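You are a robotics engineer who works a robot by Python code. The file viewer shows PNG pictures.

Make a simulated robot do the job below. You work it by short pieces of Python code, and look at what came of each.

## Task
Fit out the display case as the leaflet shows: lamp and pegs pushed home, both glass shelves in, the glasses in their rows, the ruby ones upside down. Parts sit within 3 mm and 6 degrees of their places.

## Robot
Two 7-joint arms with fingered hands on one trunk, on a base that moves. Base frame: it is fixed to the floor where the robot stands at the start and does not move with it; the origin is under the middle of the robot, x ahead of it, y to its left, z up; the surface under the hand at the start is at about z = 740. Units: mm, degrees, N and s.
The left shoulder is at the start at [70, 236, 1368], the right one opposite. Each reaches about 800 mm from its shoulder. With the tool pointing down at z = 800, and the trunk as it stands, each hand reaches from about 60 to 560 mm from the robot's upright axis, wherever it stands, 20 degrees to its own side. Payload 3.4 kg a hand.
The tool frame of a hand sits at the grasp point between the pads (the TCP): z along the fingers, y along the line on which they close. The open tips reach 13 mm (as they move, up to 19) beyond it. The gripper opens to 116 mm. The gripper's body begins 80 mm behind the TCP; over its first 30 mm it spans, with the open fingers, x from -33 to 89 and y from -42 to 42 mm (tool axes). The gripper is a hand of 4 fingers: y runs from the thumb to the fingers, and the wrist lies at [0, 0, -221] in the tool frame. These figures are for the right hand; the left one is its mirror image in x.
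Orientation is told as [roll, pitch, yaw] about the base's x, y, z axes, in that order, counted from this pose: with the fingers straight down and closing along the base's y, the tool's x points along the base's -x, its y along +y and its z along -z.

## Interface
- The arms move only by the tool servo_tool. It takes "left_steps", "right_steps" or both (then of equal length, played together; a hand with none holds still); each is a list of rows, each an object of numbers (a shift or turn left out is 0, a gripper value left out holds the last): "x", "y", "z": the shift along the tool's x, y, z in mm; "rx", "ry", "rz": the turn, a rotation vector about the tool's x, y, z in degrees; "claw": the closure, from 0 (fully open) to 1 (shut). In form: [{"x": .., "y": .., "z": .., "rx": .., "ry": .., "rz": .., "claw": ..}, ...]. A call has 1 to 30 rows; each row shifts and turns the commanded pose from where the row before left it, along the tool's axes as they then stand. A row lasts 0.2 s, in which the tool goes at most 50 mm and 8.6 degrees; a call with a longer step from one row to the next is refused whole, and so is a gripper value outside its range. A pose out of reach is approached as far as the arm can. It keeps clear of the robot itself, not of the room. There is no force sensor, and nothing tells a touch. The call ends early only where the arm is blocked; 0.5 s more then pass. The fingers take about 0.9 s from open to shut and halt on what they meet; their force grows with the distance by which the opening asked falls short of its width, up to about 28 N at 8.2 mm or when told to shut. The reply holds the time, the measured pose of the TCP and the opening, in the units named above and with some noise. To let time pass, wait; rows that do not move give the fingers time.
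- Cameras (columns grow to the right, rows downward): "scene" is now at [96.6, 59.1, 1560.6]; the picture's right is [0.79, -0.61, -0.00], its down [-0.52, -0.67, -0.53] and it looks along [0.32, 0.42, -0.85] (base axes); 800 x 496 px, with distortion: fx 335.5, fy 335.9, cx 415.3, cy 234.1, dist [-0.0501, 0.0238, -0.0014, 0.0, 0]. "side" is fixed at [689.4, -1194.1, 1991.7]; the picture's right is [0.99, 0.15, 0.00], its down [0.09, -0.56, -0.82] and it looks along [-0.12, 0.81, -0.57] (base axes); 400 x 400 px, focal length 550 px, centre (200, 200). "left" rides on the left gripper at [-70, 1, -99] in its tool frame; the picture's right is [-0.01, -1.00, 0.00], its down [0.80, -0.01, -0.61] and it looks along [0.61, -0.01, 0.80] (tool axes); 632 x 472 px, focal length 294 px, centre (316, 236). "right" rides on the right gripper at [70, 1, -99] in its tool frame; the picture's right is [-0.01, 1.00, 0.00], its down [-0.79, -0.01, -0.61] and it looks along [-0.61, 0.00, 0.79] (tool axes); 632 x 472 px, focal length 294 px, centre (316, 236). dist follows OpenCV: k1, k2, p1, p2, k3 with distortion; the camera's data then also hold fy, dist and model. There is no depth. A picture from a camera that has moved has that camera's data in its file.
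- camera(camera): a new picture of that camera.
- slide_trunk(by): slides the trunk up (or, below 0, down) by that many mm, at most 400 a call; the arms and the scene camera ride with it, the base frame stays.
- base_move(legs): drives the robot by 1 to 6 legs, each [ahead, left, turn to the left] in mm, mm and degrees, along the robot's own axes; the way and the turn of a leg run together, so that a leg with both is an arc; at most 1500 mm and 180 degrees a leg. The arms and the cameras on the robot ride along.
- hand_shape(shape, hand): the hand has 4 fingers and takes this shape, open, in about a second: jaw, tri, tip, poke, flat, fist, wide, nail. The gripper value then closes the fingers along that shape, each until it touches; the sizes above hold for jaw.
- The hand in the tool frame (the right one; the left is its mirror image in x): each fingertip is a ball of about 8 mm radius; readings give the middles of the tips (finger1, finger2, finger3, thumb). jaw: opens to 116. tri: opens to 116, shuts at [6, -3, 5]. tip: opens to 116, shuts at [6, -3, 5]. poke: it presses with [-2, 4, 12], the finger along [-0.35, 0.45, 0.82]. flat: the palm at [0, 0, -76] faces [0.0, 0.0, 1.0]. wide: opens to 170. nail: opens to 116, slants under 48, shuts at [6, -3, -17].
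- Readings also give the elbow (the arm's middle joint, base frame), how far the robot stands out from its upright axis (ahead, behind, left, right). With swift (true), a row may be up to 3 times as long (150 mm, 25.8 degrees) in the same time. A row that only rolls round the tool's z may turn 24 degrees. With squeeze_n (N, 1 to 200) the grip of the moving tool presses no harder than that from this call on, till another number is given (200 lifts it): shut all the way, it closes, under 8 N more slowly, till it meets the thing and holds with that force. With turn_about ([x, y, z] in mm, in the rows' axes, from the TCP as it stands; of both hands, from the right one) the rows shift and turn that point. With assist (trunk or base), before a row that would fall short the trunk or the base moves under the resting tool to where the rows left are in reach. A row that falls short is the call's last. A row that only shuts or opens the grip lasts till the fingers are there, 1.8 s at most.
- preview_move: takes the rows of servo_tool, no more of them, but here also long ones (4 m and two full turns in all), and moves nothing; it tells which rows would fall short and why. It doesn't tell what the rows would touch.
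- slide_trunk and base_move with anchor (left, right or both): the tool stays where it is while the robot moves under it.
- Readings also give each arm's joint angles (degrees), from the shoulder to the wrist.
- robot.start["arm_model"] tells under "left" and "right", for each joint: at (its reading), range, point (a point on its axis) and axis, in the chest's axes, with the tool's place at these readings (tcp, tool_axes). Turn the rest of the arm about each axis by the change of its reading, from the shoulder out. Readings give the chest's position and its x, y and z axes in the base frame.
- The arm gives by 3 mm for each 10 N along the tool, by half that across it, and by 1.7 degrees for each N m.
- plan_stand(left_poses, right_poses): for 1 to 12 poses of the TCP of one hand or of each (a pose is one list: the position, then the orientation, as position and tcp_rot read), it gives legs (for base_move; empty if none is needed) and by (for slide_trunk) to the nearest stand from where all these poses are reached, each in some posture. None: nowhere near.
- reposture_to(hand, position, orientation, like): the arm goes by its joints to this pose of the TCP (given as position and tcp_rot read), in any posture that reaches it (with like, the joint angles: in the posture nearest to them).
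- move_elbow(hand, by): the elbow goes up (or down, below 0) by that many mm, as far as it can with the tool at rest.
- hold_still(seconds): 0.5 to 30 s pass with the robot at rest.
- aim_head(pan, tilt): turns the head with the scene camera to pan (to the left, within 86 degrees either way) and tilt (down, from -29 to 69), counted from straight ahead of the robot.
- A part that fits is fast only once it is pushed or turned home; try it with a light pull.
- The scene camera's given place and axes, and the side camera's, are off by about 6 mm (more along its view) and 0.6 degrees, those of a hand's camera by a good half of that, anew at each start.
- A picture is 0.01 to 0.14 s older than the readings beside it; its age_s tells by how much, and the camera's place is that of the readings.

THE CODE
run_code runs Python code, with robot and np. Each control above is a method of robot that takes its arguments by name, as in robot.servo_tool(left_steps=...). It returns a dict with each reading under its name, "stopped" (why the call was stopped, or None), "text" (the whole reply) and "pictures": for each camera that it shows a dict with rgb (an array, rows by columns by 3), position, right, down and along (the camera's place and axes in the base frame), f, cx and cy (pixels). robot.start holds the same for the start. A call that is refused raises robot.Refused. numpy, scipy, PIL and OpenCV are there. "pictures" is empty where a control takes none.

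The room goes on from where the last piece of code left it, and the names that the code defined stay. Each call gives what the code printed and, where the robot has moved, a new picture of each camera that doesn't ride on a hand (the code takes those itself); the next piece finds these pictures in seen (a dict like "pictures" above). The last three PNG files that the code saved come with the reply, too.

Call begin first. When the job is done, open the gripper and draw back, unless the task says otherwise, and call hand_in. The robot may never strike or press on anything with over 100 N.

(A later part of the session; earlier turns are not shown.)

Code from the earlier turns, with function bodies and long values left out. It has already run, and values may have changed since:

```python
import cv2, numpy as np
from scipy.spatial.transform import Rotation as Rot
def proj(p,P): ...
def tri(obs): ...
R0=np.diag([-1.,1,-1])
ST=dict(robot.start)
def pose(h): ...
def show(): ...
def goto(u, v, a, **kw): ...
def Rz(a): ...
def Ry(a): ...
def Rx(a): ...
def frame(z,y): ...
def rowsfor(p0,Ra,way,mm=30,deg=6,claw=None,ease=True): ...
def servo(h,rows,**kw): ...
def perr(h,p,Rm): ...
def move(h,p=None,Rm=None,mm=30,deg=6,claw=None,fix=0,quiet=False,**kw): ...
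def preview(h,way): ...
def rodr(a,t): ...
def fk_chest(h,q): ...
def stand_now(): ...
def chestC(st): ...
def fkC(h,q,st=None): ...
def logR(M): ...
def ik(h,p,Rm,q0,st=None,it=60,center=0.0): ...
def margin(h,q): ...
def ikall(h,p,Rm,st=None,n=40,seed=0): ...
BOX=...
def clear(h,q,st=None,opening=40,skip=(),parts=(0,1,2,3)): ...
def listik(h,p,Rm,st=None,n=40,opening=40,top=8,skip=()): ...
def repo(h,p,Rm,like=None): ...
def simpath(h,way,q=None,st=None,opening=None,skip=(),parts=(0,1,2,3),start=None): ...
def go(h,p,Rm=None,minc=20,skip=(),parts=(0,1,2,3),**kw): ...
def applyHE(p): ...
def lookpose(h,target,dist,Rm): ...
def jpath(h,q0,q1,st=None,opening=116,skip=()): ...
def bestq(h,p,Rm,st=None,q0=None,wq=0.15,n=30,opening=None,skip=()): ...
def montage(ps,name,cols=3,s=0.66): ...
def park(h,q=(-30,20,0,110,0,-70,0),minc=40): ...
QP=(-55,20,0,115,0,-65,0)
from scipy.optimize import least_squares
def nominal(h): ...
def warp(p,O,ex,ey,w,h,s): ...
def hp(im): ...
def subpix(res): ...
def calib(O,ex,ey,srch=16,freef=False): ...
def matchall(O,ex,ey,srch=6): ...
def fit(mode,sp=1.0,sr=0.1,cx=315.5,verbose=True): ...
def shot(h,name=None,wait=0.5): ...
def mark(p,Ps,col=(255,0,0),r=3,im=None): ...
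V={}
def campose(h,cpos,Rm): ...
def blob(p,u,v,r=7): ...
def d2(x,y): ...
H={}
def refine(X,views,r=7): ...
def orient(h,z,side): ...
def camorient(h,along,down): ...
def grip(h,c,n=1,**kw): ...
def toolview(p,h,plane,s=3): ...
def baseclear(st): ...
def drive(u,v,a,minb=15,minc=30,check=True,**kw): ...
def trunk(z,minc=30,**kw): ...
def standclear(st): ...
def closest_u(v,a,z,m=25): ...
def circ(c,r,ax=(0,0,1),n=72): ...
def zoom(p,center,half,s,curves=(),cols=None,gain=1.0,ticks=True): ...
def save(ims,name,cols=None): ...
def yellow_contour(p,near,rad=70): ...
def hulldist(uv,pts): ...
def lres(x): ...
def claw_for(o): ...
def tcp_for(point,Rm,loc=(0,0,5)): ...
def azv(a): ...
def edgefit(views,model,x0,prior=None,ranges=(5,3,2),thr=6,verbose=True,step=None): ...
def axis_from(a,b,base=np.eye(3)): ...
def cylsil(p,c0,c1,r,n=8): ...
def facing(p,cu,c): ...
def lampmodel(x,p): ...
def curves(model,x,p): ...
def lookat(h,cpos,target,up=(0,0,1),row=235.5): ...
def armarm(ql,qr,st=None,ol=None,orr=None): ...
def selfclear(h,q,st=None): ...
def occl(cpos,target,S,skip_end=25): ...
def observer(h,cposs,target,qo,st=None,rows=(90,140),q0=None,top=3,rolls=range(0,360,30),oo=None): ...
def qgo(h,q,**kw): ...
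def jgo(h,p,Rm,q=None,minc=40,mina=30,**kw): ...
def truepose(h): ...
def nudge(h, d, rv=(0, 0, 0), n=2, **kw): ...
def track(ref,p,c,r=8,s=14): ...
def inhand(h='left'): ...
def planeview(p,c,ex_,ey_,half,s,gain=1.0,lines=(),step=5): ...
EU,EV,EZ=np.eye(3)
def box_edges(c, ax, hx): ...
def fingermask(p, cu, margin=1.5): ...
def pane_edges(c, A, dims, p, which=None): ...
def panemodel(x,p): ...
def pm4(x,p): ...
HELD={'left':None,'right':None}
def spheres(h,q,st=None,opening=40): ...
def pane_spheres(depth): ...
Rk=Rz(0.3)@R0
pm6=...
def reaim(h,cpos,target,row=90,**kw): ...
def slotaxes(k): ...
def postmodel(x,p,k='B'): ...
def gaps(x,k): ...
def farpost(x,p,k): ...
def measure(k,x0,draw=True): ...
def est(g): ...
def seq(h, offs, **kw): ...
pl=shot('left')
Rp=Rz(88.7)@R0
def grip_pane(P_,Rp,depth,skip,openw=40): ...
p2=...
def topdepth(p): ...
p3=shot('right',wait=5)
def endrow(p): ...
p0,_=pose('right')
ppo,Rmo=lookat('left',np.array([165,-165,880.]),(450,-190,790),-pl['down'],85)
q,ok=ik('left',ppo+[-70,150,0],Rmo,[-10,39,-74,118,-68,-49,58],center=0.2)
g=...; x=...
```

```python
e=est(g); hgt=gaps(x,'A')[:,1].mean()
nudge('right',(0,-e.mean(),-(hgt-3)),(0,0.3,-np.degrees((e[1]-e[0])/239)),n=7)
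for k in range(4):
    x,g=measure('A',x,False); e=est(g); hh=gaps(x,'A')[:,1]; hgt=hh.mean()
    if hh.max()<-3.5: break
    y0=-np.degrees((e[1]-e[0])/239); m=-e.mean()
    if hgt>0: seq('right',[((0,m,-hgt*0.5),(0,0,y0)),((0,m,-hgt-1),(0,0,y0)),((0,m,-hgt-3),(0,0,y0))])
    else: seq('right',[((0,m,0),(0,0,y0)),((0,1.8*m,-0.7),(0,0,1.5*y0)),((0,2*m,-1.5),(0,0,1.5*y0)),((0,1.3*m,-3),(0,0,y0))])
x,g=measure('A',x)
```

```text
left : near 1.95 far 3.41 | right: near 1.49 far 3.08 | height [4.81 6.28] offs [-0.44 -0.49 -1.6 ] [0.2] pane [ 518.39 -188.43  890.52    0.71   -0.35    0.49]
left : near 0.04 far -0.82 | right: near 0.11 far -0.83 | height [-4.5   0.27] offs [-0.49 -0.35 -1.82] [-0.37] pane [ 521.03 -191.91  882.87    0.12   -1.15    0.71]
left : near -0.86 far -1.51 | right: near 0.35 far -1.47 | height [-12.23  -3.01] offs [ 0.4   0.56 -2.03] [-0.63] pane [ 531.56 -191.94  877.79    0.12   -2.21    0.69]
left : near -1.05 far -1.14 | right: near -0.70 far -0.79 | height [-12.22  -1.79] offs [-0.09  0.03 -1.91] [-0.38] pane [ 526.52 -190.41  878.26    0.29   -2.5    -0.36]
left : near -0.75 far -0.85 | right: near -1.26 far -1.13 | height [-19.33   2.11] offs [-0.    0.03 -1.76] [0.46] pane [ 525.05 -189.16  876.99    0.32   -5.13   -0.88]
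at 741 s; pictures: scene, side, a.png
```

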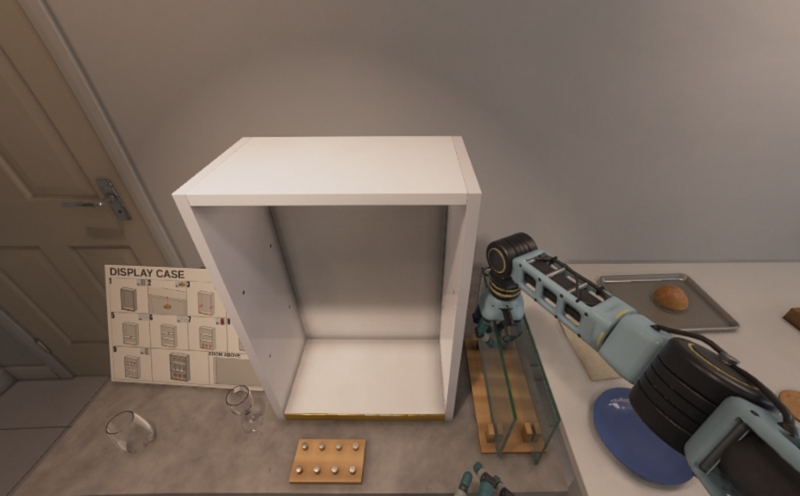

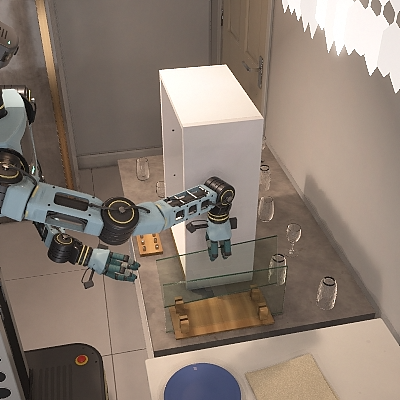

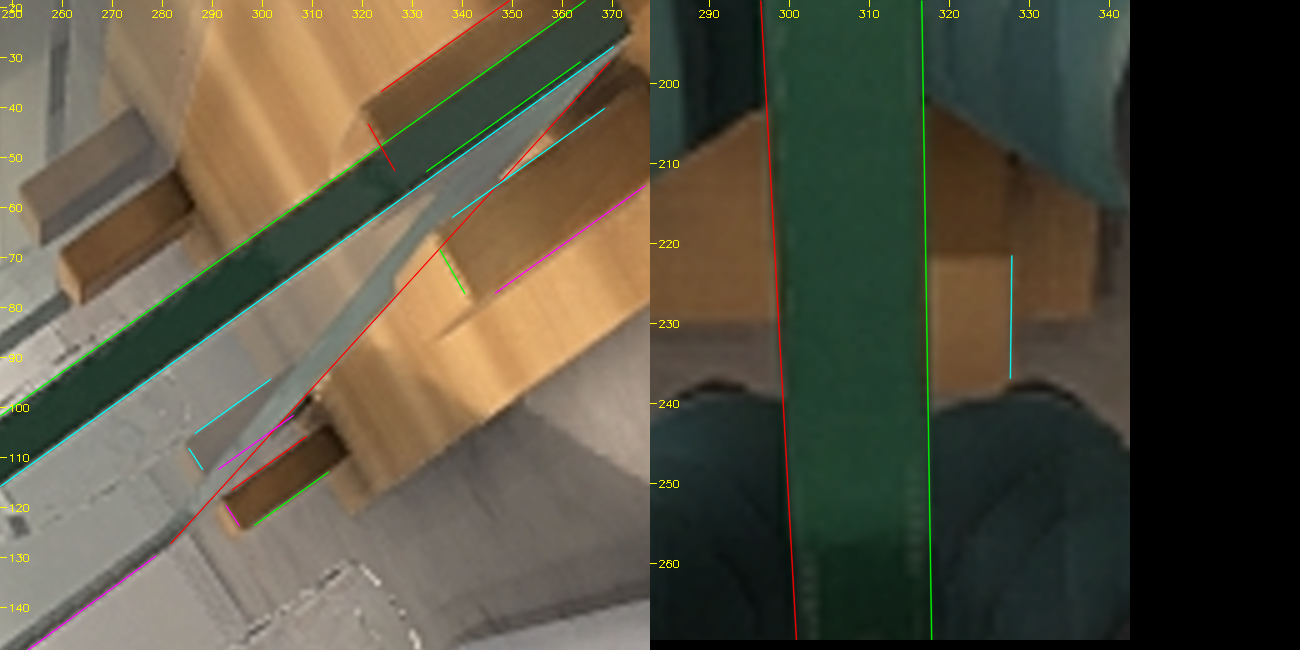

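```python
p0,Rr=pose('right'); print(p0,np.degrees(logR(Rr@Rk.T)),ST['right_opening'],ST['right_fingertips'])
nudge('right',(0,-1.0,5),n=3)
p0,Rr=pose('right'); print(p0,np.degrees(logR(Rr@Rk.T)),ST['right_opening'])
x,g=measure('A',x)
```

```text
[ 522.43 -187.94  945.8 ] [ 0.  -0.6 -0.2] 7.2 [[19.2, 7.0, 2.9], [-19.5, 7.0, 2.6], [-18.9, -8.1, 2.5], [18.9, -8.0, 2.6]]
[ 525.08 -191.09  947.  ] [ 0.  -0.5 -0.3] 7.2
left : near 0.02 far 0.13 | right: near 0.00 far 0.27 | height [-10.37  -7.15] offs [-0.24 -0.04 -1.55] [-0.04] pane [ 522.45 -190.5   876.25    0.36   -0.77    0.34]
at 743 s; pictures: scene, side, a.png
```

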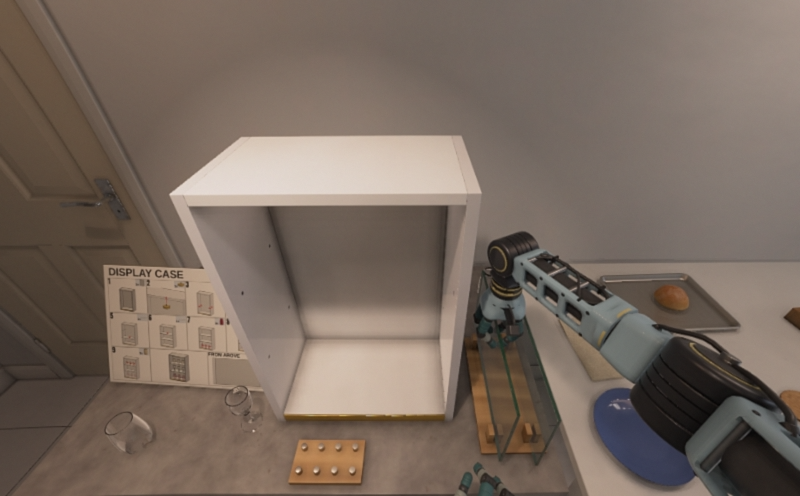

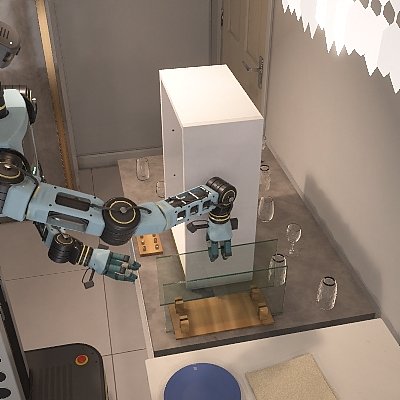

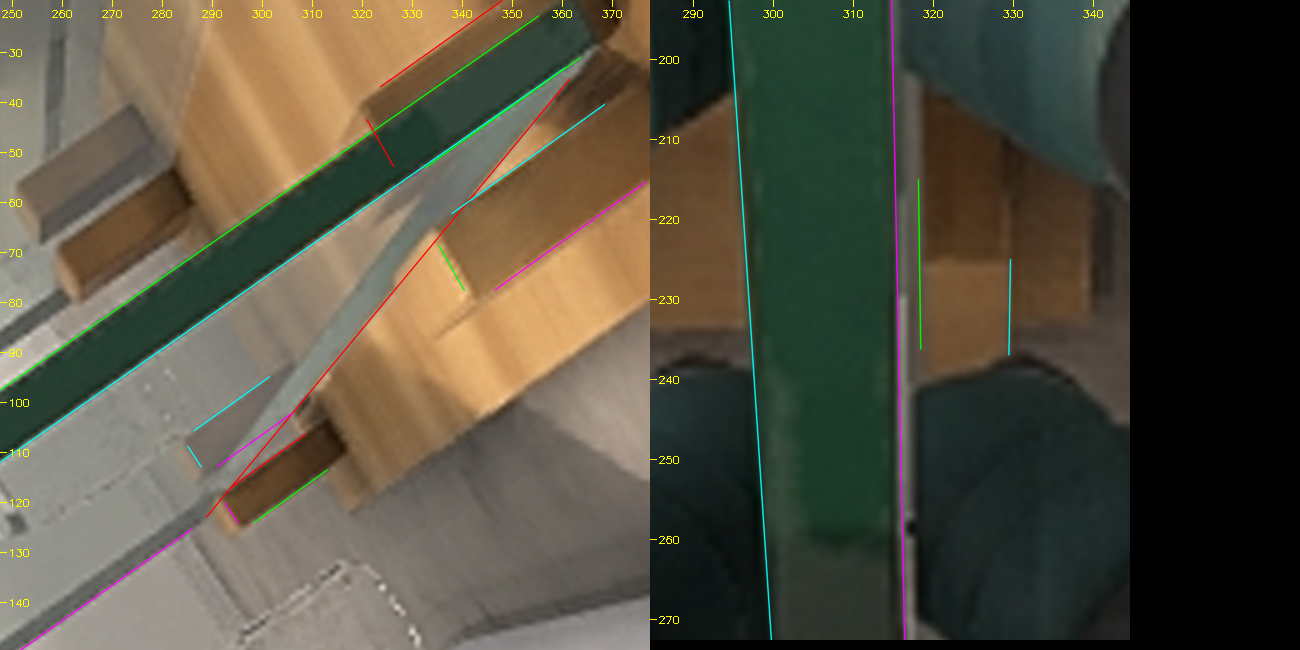

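```python
nudge('right',(0,0.3,-28),n=7); print(pose('right')[0])
for k in range(4):
    z0=pose('right')[0][2]
    if z0<912.5: break
    nudge('right',(0,0,-3.5),n=2); print(pose('right')[0])
x,g=measure('A',x)
if gaps(x,'A')[:,1].mean()<-40.5:
    servo('right',[{'claw':claw_for(4)},{'claw':claw_for(8)},{'claw':claw_for(12)},{'claw':claw_for(18)},{'claw':claw_for(26)},{}]); HELD['right']=None
    p0,_=pose('right'); move('right',p0+[0,0,80],Rk,mm=10)
    BOX['paneA']=((342,-196,748),(705,-184,940))
    pl=shot('left'); pr=shot('right',wait=0)
    xA=edgefit([pl,pr],pm6,[x[0],-190.3,843,0.3,0,0],prior=[4,2,2,1,1,1],ranges=(6,3,2))
    save([pl['rgb'],pr['rgb']],'a.png')
```

```text
[ 524.28 -191.21  917.1 ]
[ 524.64 -190.28  913.8 ]
[ 523.54 -190.93  912.  ]
left : near -0.59 far -0.26 | right: near -0.72 far -1.16 | height [-42.08 -42.52] offs [-0.08 -0.   -1.45] [0.] pane [ 527.21 -191.    842.69    0.31    0.1     0.26]
right at [ 523.54 -190.07  991.8 ] err [ 0.24 -1.05  0.1 ] [-0.1 -0.3  0.3] open 25.5
edgefit [ 520.86 -190.36  841.89    0.32   -0.61   -0.21] n 177 med 0.25 inl 0.94
at 754 s; pictures: scene, side, a.png
```

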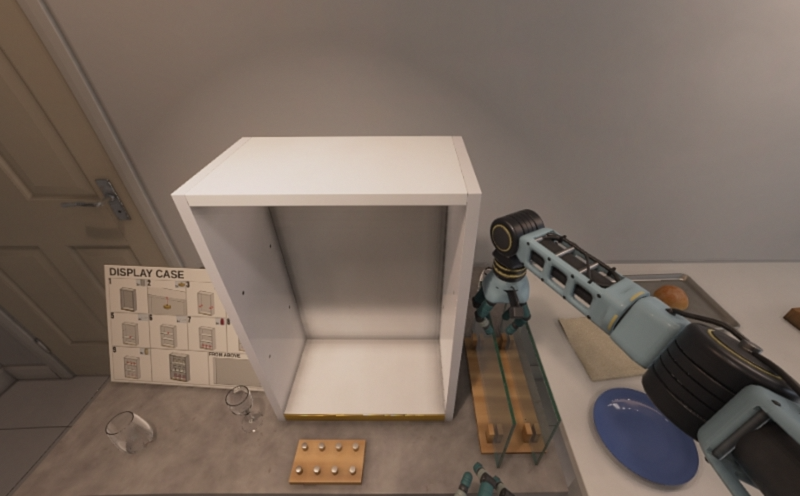

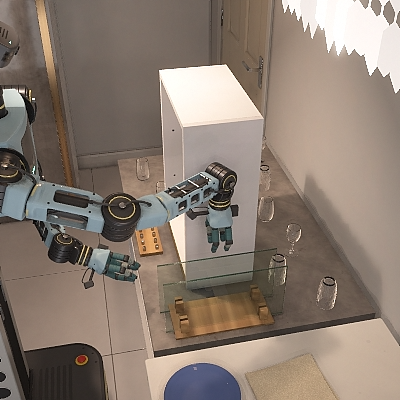

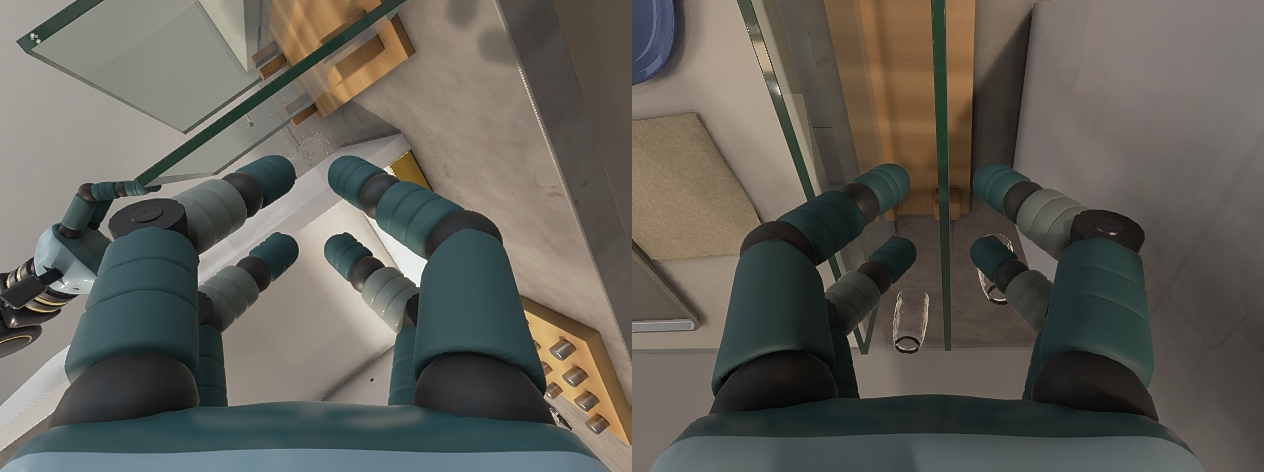

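```python
pL,RL=pose('left'); go('left',pL+[-70,150,0],RL,minc=40) and park('left',QP)
go('right',(330,-200,1040),Rk,minc=15)
drive(-170,-20,0); drive(-170,330,0); trunk(1230)
grip('right',claw_for(100)); GV=[]
for pp,Rm in [((300,160,860),R0),((300,160,815),Ry(-20)@R0),((360,40,830),Rz(70)@R0)]:
    if go('right',pp,Rm,minc=15): GV.append(shot('right'))
for i,p in enumerate(GV): save([zoom(p,(360,160,760),(130,100),4.5,gain=1.2)],'abc'[i]+'.png')
```

```text
left at [208.92  17.31 874.8 ] err [-1.75  0.2   2.1 ] [-0.02  0.41  0.19] open 12.0
left repo err [-0.12 -1.19  0.88] [0.26 0.11 0.05] q [-55.1, 20.3, 0.1, 115.4, 0.2, -64.9, 0.0]
right at [ 327.9  -201.75 1037.6 ] err [2.1  1.75 2.4 ] [ 0.2  0.2 -0.2] open 25.5
base [-170.63  -19.62   -0.2 ]
base [-163.72  323.92   -1.2 ]
chest 1229.1
right at [300.91 162.34 860.1 ] err [-0.91 -2.34 -0.1 ] [ 0.2  0.  -0.1] open 101.1
right at [301.24 157.6  813.1 ] err [-1.24  2.4   1.9 ] [-0.09  0.1   0.17] open 101.1
right at [357.55  40.73 830.5 ] err [ 2.45 -0.73 -0.5 ] [-0.25  0.2   0.  ] open 101.1
at 778 s; pictures: scene, side, a.png, b.png, c.png
```

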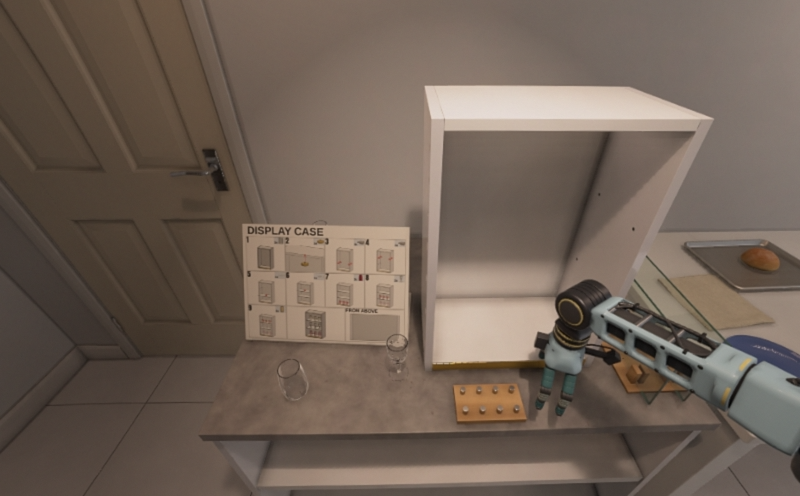

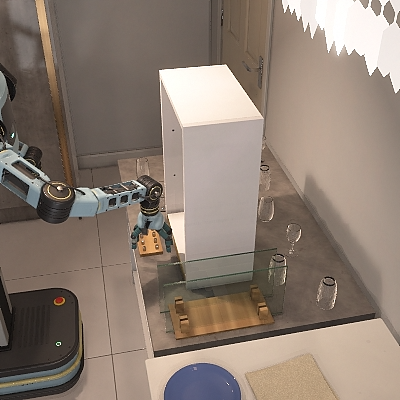

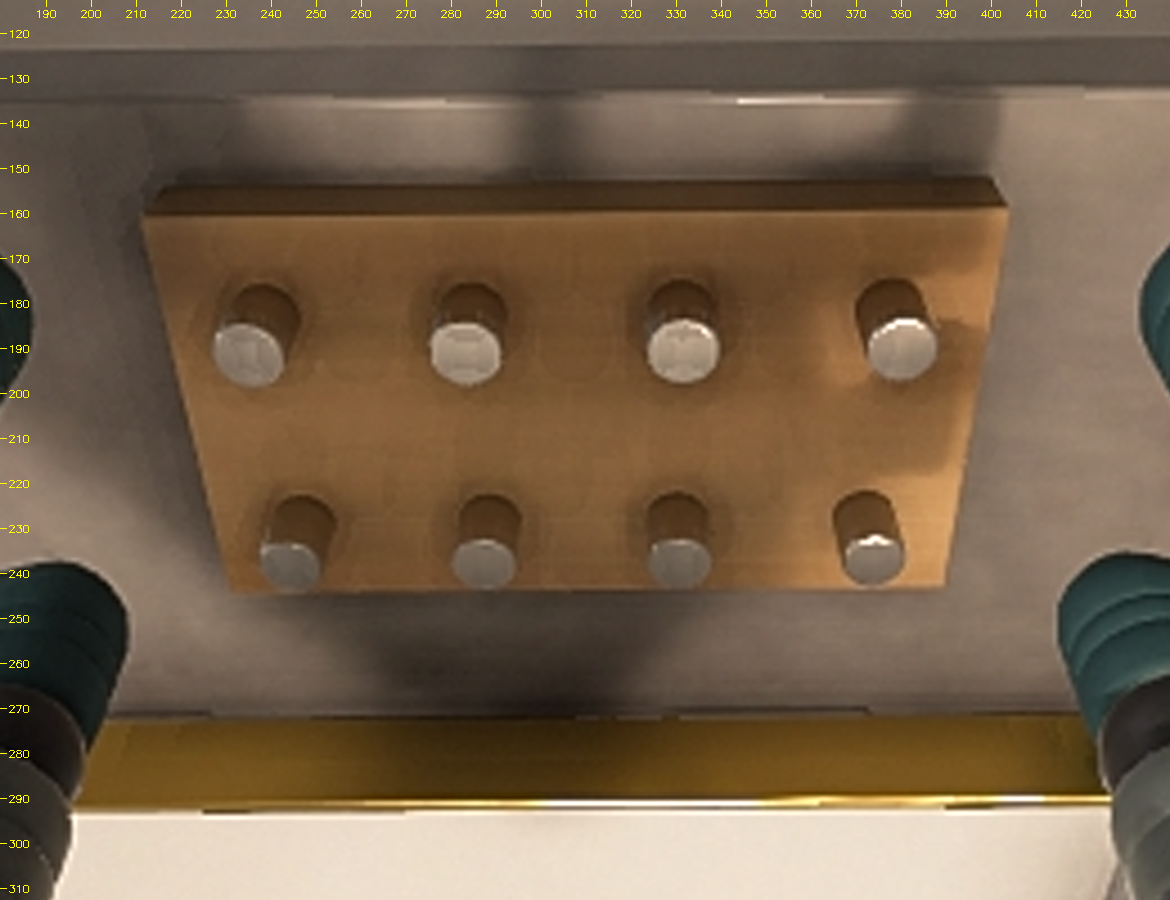

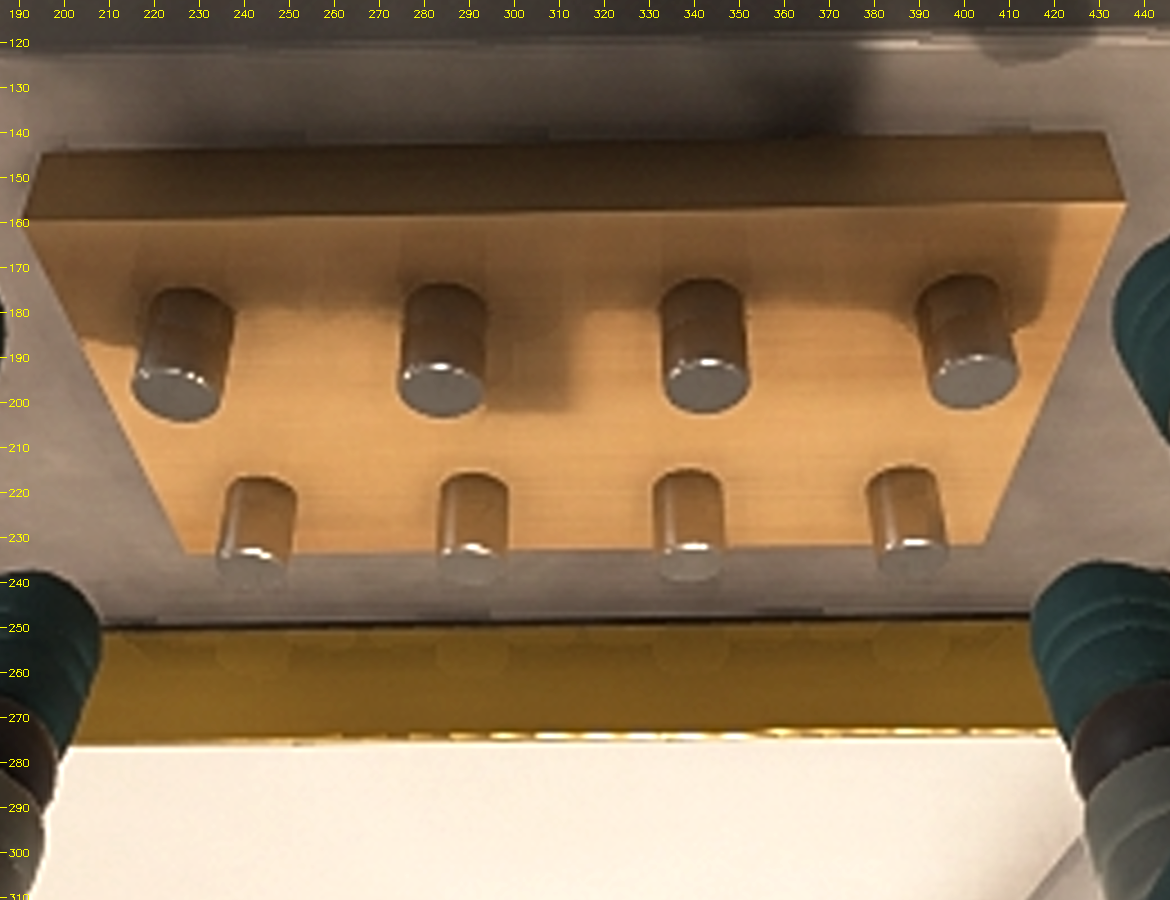

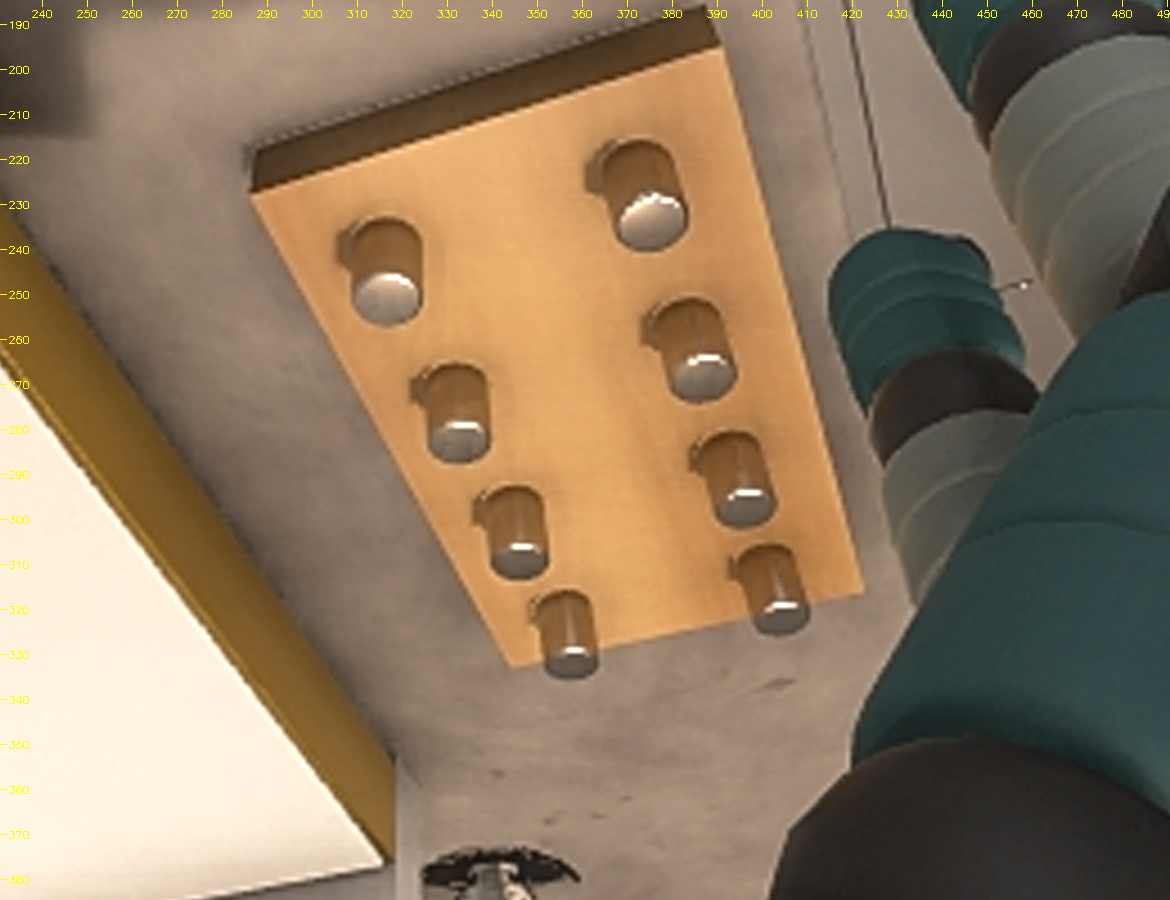

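```python
def pegpos(x,i,j): return np.array([x[0],x[1],0])+Rz(x[2])@np.array([i*x[3],j*x[4],0])
def cylmodel(p,c0,c1,r,n=36):
    ax=(c1-c0)/np.linalg.norm(c1-c0); out=list(cylsil(p,c0,c1,r,6))
    for c,s in((c0,-1),(c1,1)):
        cu=circ(c,r,ax,n); fac=s*(p['position']-c)@ax>0
        out.append((cu,np.ones(n,bool) if fac else facing(p,cu,c)))
    return out
def gridmodel(x,p):
    out=[]
    for i in range(2):
        for j in range(4):
            c=pegpos(x,i,j); out+=cylmodel(p,c+[0,0,x[5]],c+[0,0,x[6]],x[7])
    return out
a,b,c=GV
print(tri([(a,234.7,191.5),(b,225,198.5),(c,375.5,234)]),tri([(a,380,190),(b,402,195.5),(c,404,321.5)]),tri([(a,244,238.3),(c,316.5,251)]),tri([(a,211.3,160.3),(b,191,160),(c,391,195)]))
x=edgefit(GV,gridmodel,[335.5,104.5,0.4,46,36,752,768,6],prior=[2,2,1,2,1,2,2,1],ranges=(4,3,2)); PG=x
save([zoom(p,(360,160,760),(110,70),4,curves(gridmodel,x,p),gain=1.2) for p in GV[1:]],'a.png',1)
```

```text
(array([335.29, 104.39, 768.13]), [array([0.5, 0.1]), array([-0.5,  0. ]), array([ 0.1, -0.1])]) (array([335.03, 212.48, 767.52]), [array([-0. ,  0.2]), array([-0. , -0.3]), array([0.1, 0.1])]) (array([379.34, 104.25, 768.44]), [array([0.1, 0.1]), array([ 0.1, -0.1])]) (array([317.42,  86.78, 753.27]), [array([0.8, 0.7]), array([-0.8, -0.3]), array([ 0.4, -0.3])])
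edgefit [335.4  104.37   0.33  44.15  36.02 753.52 768.02   5.86] n 1511 med 0.24 inl 0.89
at 778 s; pictures: a.png
```

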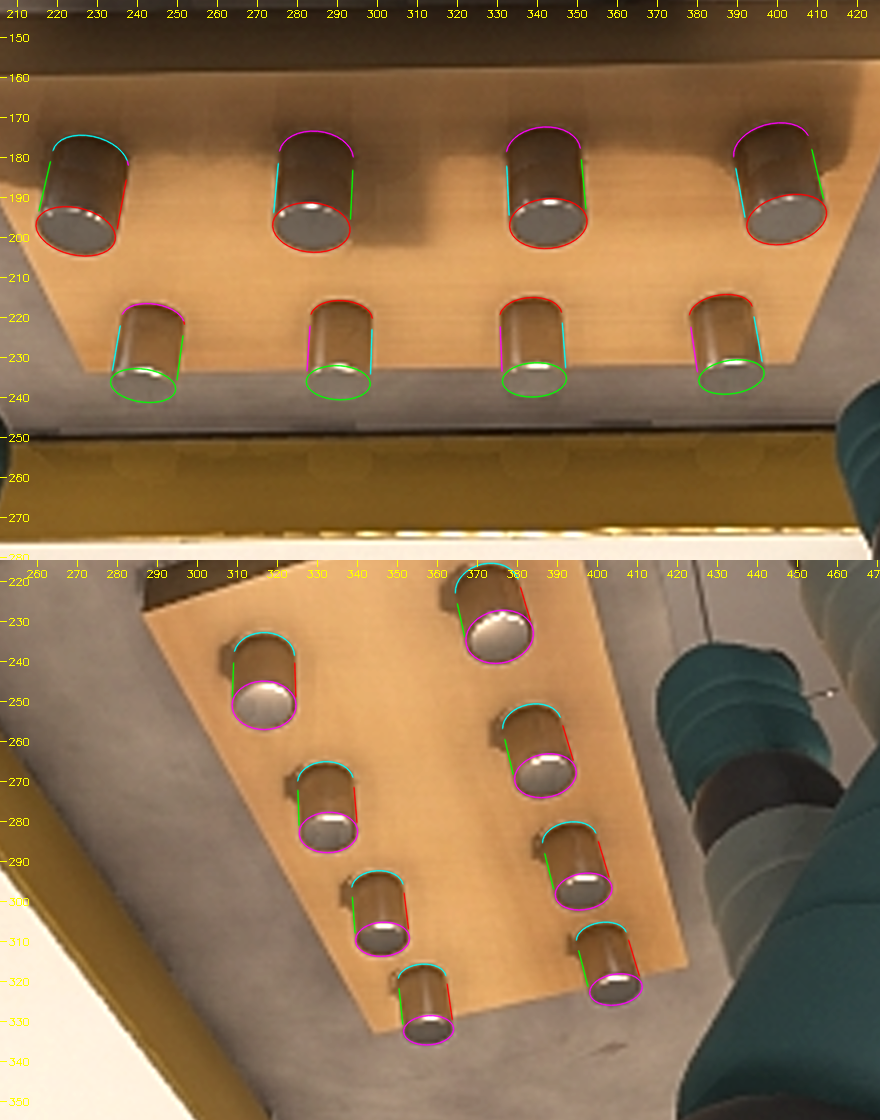

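```python
BOX['block']=((317,86,740),(398,231,768)); BOX['counter']=((305,-326,0),(1000,772,740)); BOX['lamp']=((501,65,1292),(560,124,1310))
BOX['case_f']=((438,-105,735),(668,294,769))
go('right',(300,60,900),Rz(30)@R0)
drive(-170,94,0,minc=15); trunk(1170); drive(-90,94,0)
HV=[V[k] for k in 'cdef']; grip('right',claw_for(60))
for cp,al,dn in [((370,60,1030),(1,1.0,0),(0,0,1)),((410,70,1000),(1,1.4,0.1),(0,0,1)),((380,150,1030),(1,0.8,0),(0,0,1))]:
    Rm=camorient('right',al,dn); pp=campose('right',cp,Rm)
    if go('right',pp,Rm,minc=25) or jgo('right',pp,Rm): HV.append(shot('right'))
show()
for n in H:
    X,rs=refine(H[n],HV); print(n,X,np.round(rs,1).tolist() if not np.isscalar(rs) else rs)
montage([mark(p,np.array(list(H.values())),r=8) for p in HV[4:]],'a.png',2,1)
```

```text
right at [302.12  60.93 900.5 ] err [-2.12 -0.93 -0.5 ] [ 0.41 -0.11 -0.  ] open 101.1
NOT DRIVEN (203, 'counter') (-10.0, 'paneA', 3)
chest 1169.4
NOT DRIVEN (129, 'counter') (-28.9, 'paneA', 2)
right at [ 461.08  145.6  1027.5 ] err [-1.28  0.94 -1.48] [-0.19 -0.32 -0.29] open 59.6
right at [ 486.29  171.83 1002.3 ] err [-1.93 -1.69  0.96] [ 0.36 -0.19 -0.19] open 59.6
NOT MOVED: clearance (0.2, 'case_l', 3)
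NOT MOVED: joint path clearance (0.2, 'case_l', 3) 340.2003827886885 [ 62.  37. -53.  92.  63. -56. -85.]
left C [-51.24 666.96 603.3 ] x [0.3  0.93 0.2 ] y [ 0.95 -0.28 -0.11] z [-0.05  0.22 -0.97] open 12.0 jaw q [-54.9, 20.2, -0.1, 115.1, -0.1, -65.0, 0.2] elbow [-283.89  657.32  999.1 ]
right C [ 486.29  171.83 1002.5 ] x [-0.32 -0.47 -0.82] y [-0.82  0.58 -0.01] z [ 0.48  0.67 -0.57] open 59.6 jaw q [62.1, 42.3, -53.4, 78.0, 95.7, -53.1, -126.8] elbow [  96.78  -82.66 1080.1 ]
base [-163.78  324.05   -1.2 ] chest z 1169.1 out [706.0, 263.0, 392.0, 478.0] t 788.0
LFU [ 474.85  274.73 1118.15] [[0.1, 0.4], [0.1, -1.1], [-0.3, 0.2]]
LFL [476.06 275.84 937.69] [[-0.2, -0.3], [0.4, 0.5], [-0.8, -0.7], [1.1, 0.7]]
LBU [ 610.77  276.4  1117.43] [[-0.1, -0.1], [0.2, -0.7], [0.2, 0.5], [-0.4, -0.7], [0.5, 1.0]]
LBL [609.86 275.67 938.09] [[-0.1, -0.2], [0.2, 0.1], [-0.4, -0.4], [0.5, 0.7]]
RFU [ 476.62  -86.02 1117.57] [[0.3, -0.1], [-0.2, -0.3], [-0.3, -0.3], [0.1, 0.8]]
RFL [477.15 -86.38 938.29] [[0.1, -0.0], [-0.2, -0.2], [0.1, 0.4]]
RBU [ 612.1   -85.65 1118.05] [[0.0, -0.0], [-0.0, 0.0]]
RBL [612.1  -85.65 938.05] 1
at 788 s; pictures: scene, side, a.png
```

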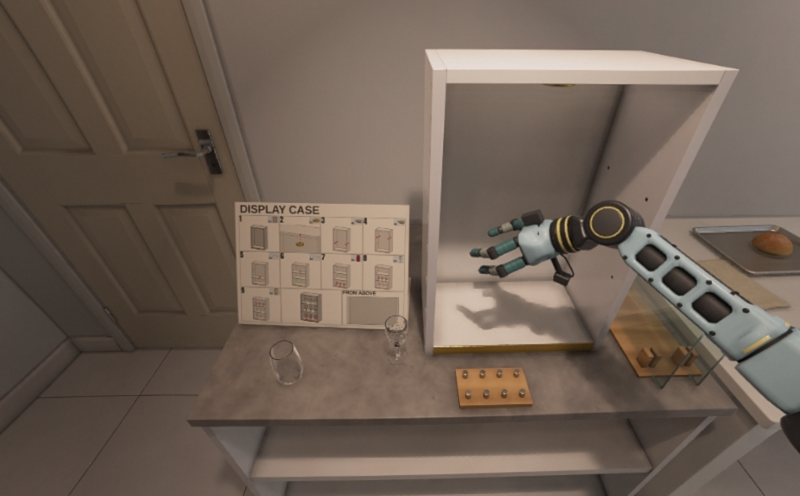

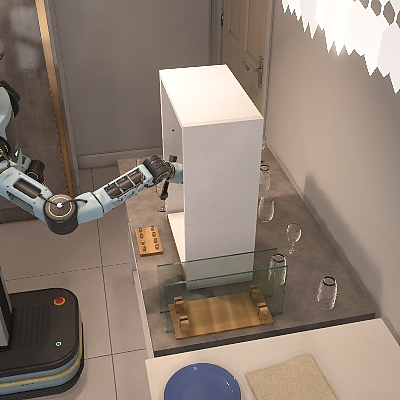

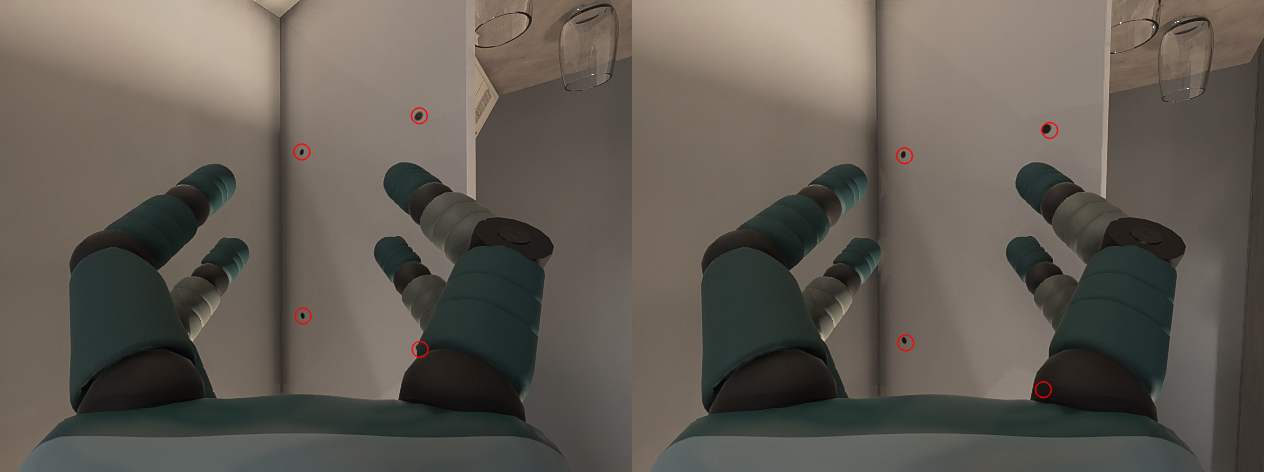

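```python
class Abort(Exception): pass
def must(ok):
    if not ok: raise Abort('step not done')
for cp,al,dn in [((380,100,1030),(1,0,0),(0,0,1)),((380,130,1030),(1,-0.9,0),(0,0,1)),((410,130,1030),(1,-1.5,0),(0,0,1))]:
    Rm=camorient('right',al,dn); pp=campose('right',cp,Rm)
    if go('right',pp,Rm,minc=25) or jgo('right',pp,Rm): HV.append(shot('right'))
def holes(x):
    out={}
    for s,sv in(('L',1),('R',-1)):
        for f,su in(('F',-1),('B',1)):
            for l,z in(('L',x[5]),('U',x[6])): out[s+f+l]=np.array([x[0],x[1],0])+Rz(x[2])@np.array([su*x[3],sv*x[4],z])
    return out
def fit_holes(views,x0):
    ob=[]
    for i,p in enumerate(views):
        for n,X in holes(x0).items():
            if not fingermask(p,np.array([X]),4)[0]: continue
            d=X-p['position']; 
            if abs(d[1])/np.linalg.norm(d)<0.25 or (n[0]=='L')!=(d[1]>0): continue
            b=blob(p,*proj(p,X),int(np.clip(1900/np.linalg.norm(d),6,14)))
            if b and np.linalg.norm(np.array(b)-proj(p,X))<6: ob.append((i,n,b))
    def res(z):
        Hh=holes(x0+z[:7]); D=z[7:].reshape(-1,6); r=[]
        for i,n,b in ob:
            p=views[i]; Xc=p['position']+Rot.from_rotvec(np.radians(D[i,3:])).as_matrix()@(Hh[n]-p['position'])+D[i,:3]; r+=list((proj(p,Xc)-b)/0.15)
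        return np.r_[r,(D/[.45,.45,.45,.04,.04,.04]).ravel()]
    so=least_squares(res,np.zeros(7+6*len(views)),loss='soft_l1'); sd_=np.sqrt(np.diag(np.linalg.inv(so.jac.T@so.jac)))[:7]
    print(len(ob),'cost',so.cost,'x',x0+so.x[:7],'sd',sd_); return x0+so.x[:7]
HX=fit_holes(HV,np.array([543.5,95,0.35,67,181,938,1118.])); H=holes(HX); print(H)
montage([mark(p,np.array(list(H.values())),r=8) for p in HV[6:]],'a.png',2,1)
```

```text
right at [ 504.06   96.96 1027.  ] err [ 0.63  0.73 -0.98] [-0.18  0.21  0.04] open 59.3
right at [ 471.02   45.78 1027.  ] err [ 0.11 -0.91 -0.98] [ 0.04 -0.14  0.05] open 59.3
right at [ 476.16   24.76 1025.5 ] err [1.08 0.21 0.52] [ 0.04 -0.2   0.11] open 59.3
32 cost 29.5404537101113 x [ 544.24   94.8     0.33   67.37  181.16  938.29 1117.86] sd [0.57 0.2  0.04 0.15 0.41 0.31 0.25]
{'LFL': array([475.83, 275.57, 938.29]), 'LFU': array([ 475.83,  275.57, 1117.86]), 'LBL': array([610.57, 276.35, 938.29]), 'LBU': array([ 610.57,  276.35, 1117.86]), 'RFL': array([477.91, -86.75, 938.29]), 'RFU': array([ 477.91,  -86.75, 1117.86]), 'RBL': array([612.65, -85.97, 938.29]), 'RBU': array([ 612.65,  -85.97, 1117.86])}
at 797 s; pictures: scene, side, a.png
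```

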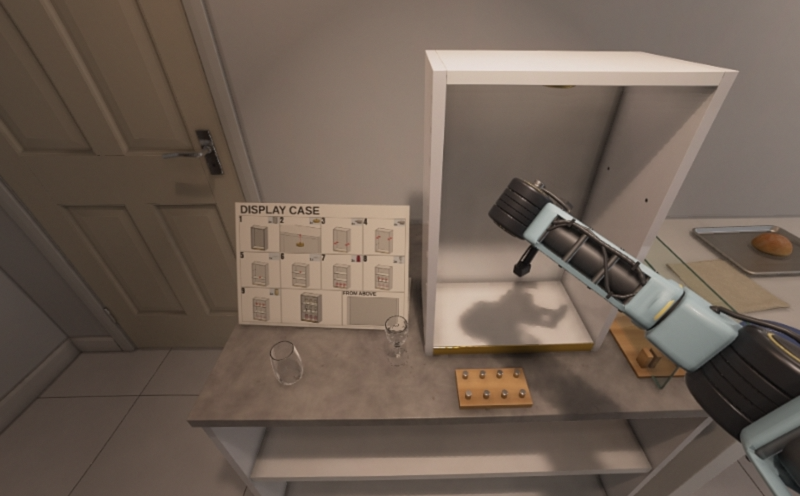

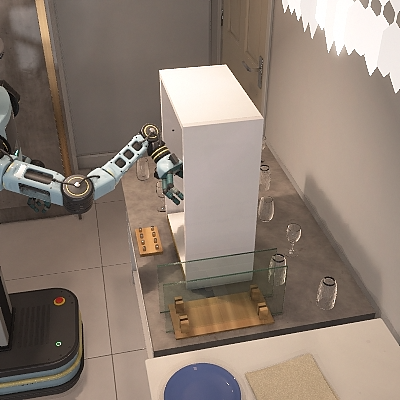

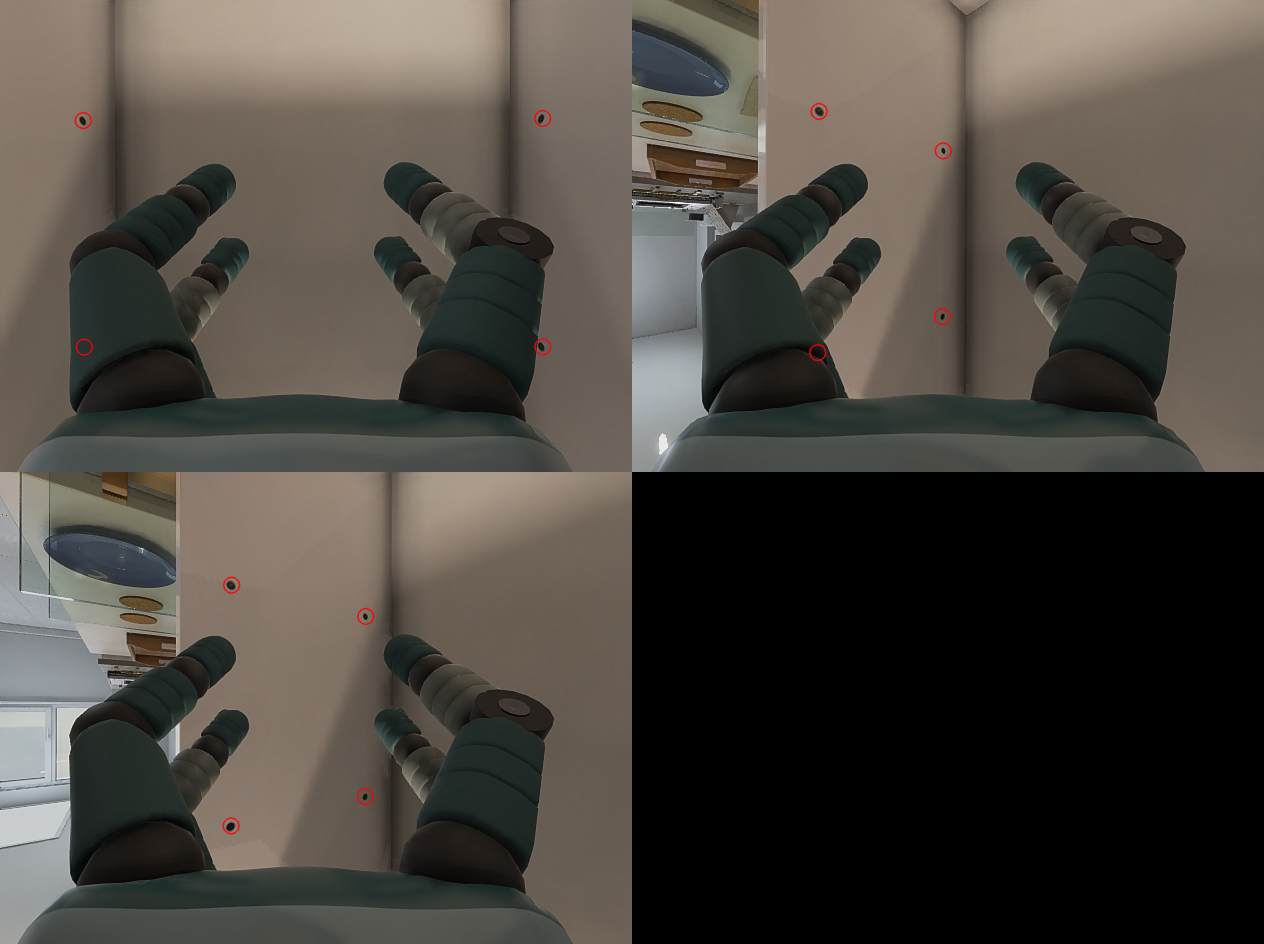

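```python
CY=HX[2]; CU=Rz(CY)@EU; CV=Rz(CY)@EV
def pegR(h,n,t,al=45):
    a=np.radians(al); n=np.array(n,float); t=np.array(t,float); return orient(h,np.cos(a)*n+np.sin(a)*t,np.sin(a)*n-np.cos(a)*t)
def PINCH(h): return np.array([19. if h=='right' else -19.,0,4.5])
def pickpose(h,i,j,dz=0,az=65):
    Rm=pegR(h,-EZ,azv(az if h=='right' else -az)); return pegpos(PG,i,j)+[0,0,763.7+dz]-Rm@PINCH(h),Rm
def inspose(h,name,gap=0):
    n=CV if name[0]=='L' else -CV; Rm=pegR(h,n,CU); return H[name]-n*(10.2+gap)-Rm@PINCH(h),Rm
BOX['case_l']=((438,275.5,735),(668,294,1330)); BOX['case_r']=((439,-105,735),(668,-86,1330))
for st in [(-70,130,0,1150),(-60,200,0,1120)]:
    print('STAND',st)
    for ij in((0,0),(1,0),(1,1)):
        print('pick',ij); s=listik('right',*pickpose('right',*ij),st,top=3,opening=18,skip=('block',))
    for n in('LFL','LBL','LBU'):
        print(n); s=listik('right',*inspose('right',n),st,top=3,opening=12,skip=('case_l',))
```

```text
STAND (-70, 130, 0, 1150)
pick (0, 0)
  [   2   26  -32  116   44  -62 -118] m 28 elb [  34. -213.  898.] (14.9, 'counter', 3) (113.2, 'paneA', 1)
  [ 34  47 -70 116  48 -40 -91] m 28 elb [ 123. -289.  985.] (14.8, 'counter', 3) (86.3, 'paneA', 1)
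  [ 60  49 -99 116  44 -28 -72] m 28 elb [ 172. -294. 1045.] (14.9, 'counter', 3) (74.9, 'paneA', 1)
pick (1, 0)
  [  10   23  -33  107   48  -62 -121] m 37 elb [  69. -201.  901.] (14.9, 'counter', 3) (82.4, 'case_r', 1)
  [ 42  44 -74 107  58 -37 -97] m 37 elb [ 151. -277.  995.] (14.8, 'counter', 3) (57.6, 'paneA', 1)
  [  66   45 -102  107   57  -24  -81] m 37 elb [ 194. -279. 1058.] (14.9, 'counter', 3) (51.4, 'paneA', 1)
pick (1, 1)
  [ 40  37 -72 105  52 -41 -94] m 39 elb [ 159. -249.  977.] (14.8, 'counter', 3) (72.2, 'paneA', 1)
  [ 63  39 -99 105  52 -28 -75] m 39 elb [ 206. -255. 1043.] (14.9, 'counter', 3) (61.2, 'paneA', 1)
  [   9   14  -32  105   40  -66 -122] m 37 elb [  66. -157.  887.] (14.9, 'counter', 3) (101.6, 'case_r', 1)
LFL
  [ 61  22 -95  93 -50 -32 115] m 45 elb [ 230. -184. 1021.] (67.3, 'paneA', 1) (67.3, 'paneA', 1)
  [ 37  18 -66  93 -38 -17  78] m 41 elb [ 170. -168.  943.] (85.1, 'W1', 3) (97.0, 'paneA', 1)
  [ 28  14 -55  93 -17 -12  47] m 37 elb [ 143. -148.  918.] (85.1, 'W1', 3) (118.3, 'block', 1)
LBL
  [ 63   5 -86  49  73  15  -5] m 28 elb [ 247. -101. 1029.] (4.5, 'case_b', 3) (64.9, 'case_r', 1)
  [ 56   3 -69  49  38   9  14] m 26 elb [ 233.  -94. 1004.] (4.5, 'case_b', 3) (70.7, 'case_r', 1)
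  [ 53   2 -63  49  18   8  29] m 25 elb [227. -90. 996.] (4.5, 'case_b', 3) (73.6, 'case_r', 1)
LBU
  [ 81  13 -82  70   2 -10  77] m 36 elb [ 270. -142. 1111.] (4.5, 'case_b', 3) (43.7, 'case_r', 1)
  [ 92  13 -99  70 -29 -13 125] m 36 elb [ 273. -142. 1154.] (4.5, 'case_b', 3) (42.5, 'case_r', 1)
  [ 74  12 -71  70  24 -12  44] m 35 elb [ 265. -135. 1083.] (4.5, 'case_b', 3) (47.9, 'case_r', 1)
STAND (-60, 200, 0, 1120)
pick (0, 0)
  [   4   49  -33  124   60  -53 -114] m 20 elb [  49. -234.  933.] (14.8, 'counter', 3) (109.4, 'paneA', 1)
  [  19   59  -50  124   62  -42 -106] m 20 elb [  79. -260.  975.] (14.8, 'counter', 3) (101.1, 'paneA', 1)
  [ -12    3   -3  124   41  -87 -144] m 20 elb [-17. -50. 847.] (14.9, 'counter', 3) (118.1, 'paneA', 1)
pick (1, 0)
  [  12   44  -34  115   63  -56 -118] m 29 elb [  78. -216.  923.] (14.9, 'counter', 3) (82.4, 'case_r', 1)
  [  25   54  -51  115   68  -45 -112] m 29 elb [ 104. -243.  964.] (14.8, 'counter', 3) (75.5, 'paneA', 1)
  [  48   60  -78  115   72  -33 -105] m 29 elb [ 136. -259. 1017.] (14.8, 'counter', 3) (67.8, 'paneA', 1)
pick (1, 1)
  [  12   35  -34  115   55  -61 -116] m 29 elb [  81. -180.  896.] (14.9, 'counter', 3) (101.6, 'case_r', 1)
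  [ 46  53 -75 115  63 -37 -98] m 29 elb [ 149. -239.  996.] (14.8, 'counter', 3) (79.4, 'paneA', 1)
  [ 62  54 -93 115  64 -29 -91] m 29 elb [ 171. -242. 1032.] (14.9, 'counter', 3) (75.6, 'paneA', 1)
LFL
  [ 28  29 -53 107  -7 -14  46] m 37 elb [ 145. -148.  908.] (85.1, 'W1', 3) (116.9, 'block', 1)
  [ 18  20 -41 107  27 -17   1] m 37 elb [ 112. -112.  876.] (85.1, 'W1', 3) (112.1, 'block', 1)
  [ 43  35 -70 107 -36 -19  88] m 37 elb [ 180. -173.  952.] (85.1, 'W1', 3) (89.3, 'paneA', 1)
LBL
  [ 61  21 -78  70  78   9 -13] m 44 elb [ 244. -110.  995.] (4.5, 'case_b', 3) (62.4, 'case_r', 1)
  [ 54  19 -67  70  45   4  11] m 42 elb [ 234. -103.  974.] (4.5, 'case_b', 3) (67.4, 'case_r', 1)
  [ 53  19 -65  70  20   3  34] m 42 elb [ 231. -100.  968.] (4.5, 'case_b', 3) (69.1, 'case_r', 1)
LBU
  [ 84  27 -82  82  20 -10  64] m 50 elb [ 265. -137. 1098.] (4.5, 'case_b', 3) (47.5, 'case_r', 1)
  [ 80  27 -77  82  31 -11  49] m 50 elb [ 265. -135. 1083.] (4.5, 'case_b', 3) (48.5, 'case_r', 1)
  [ 96  27 -99  82 -24 -10 121] m 48 elb [ 265. -137. 1143.] (4.5, 'case_b', 3) (47.6, 'case_r', 1)
at 797 s; pictures: none, as the robot has not moved
```

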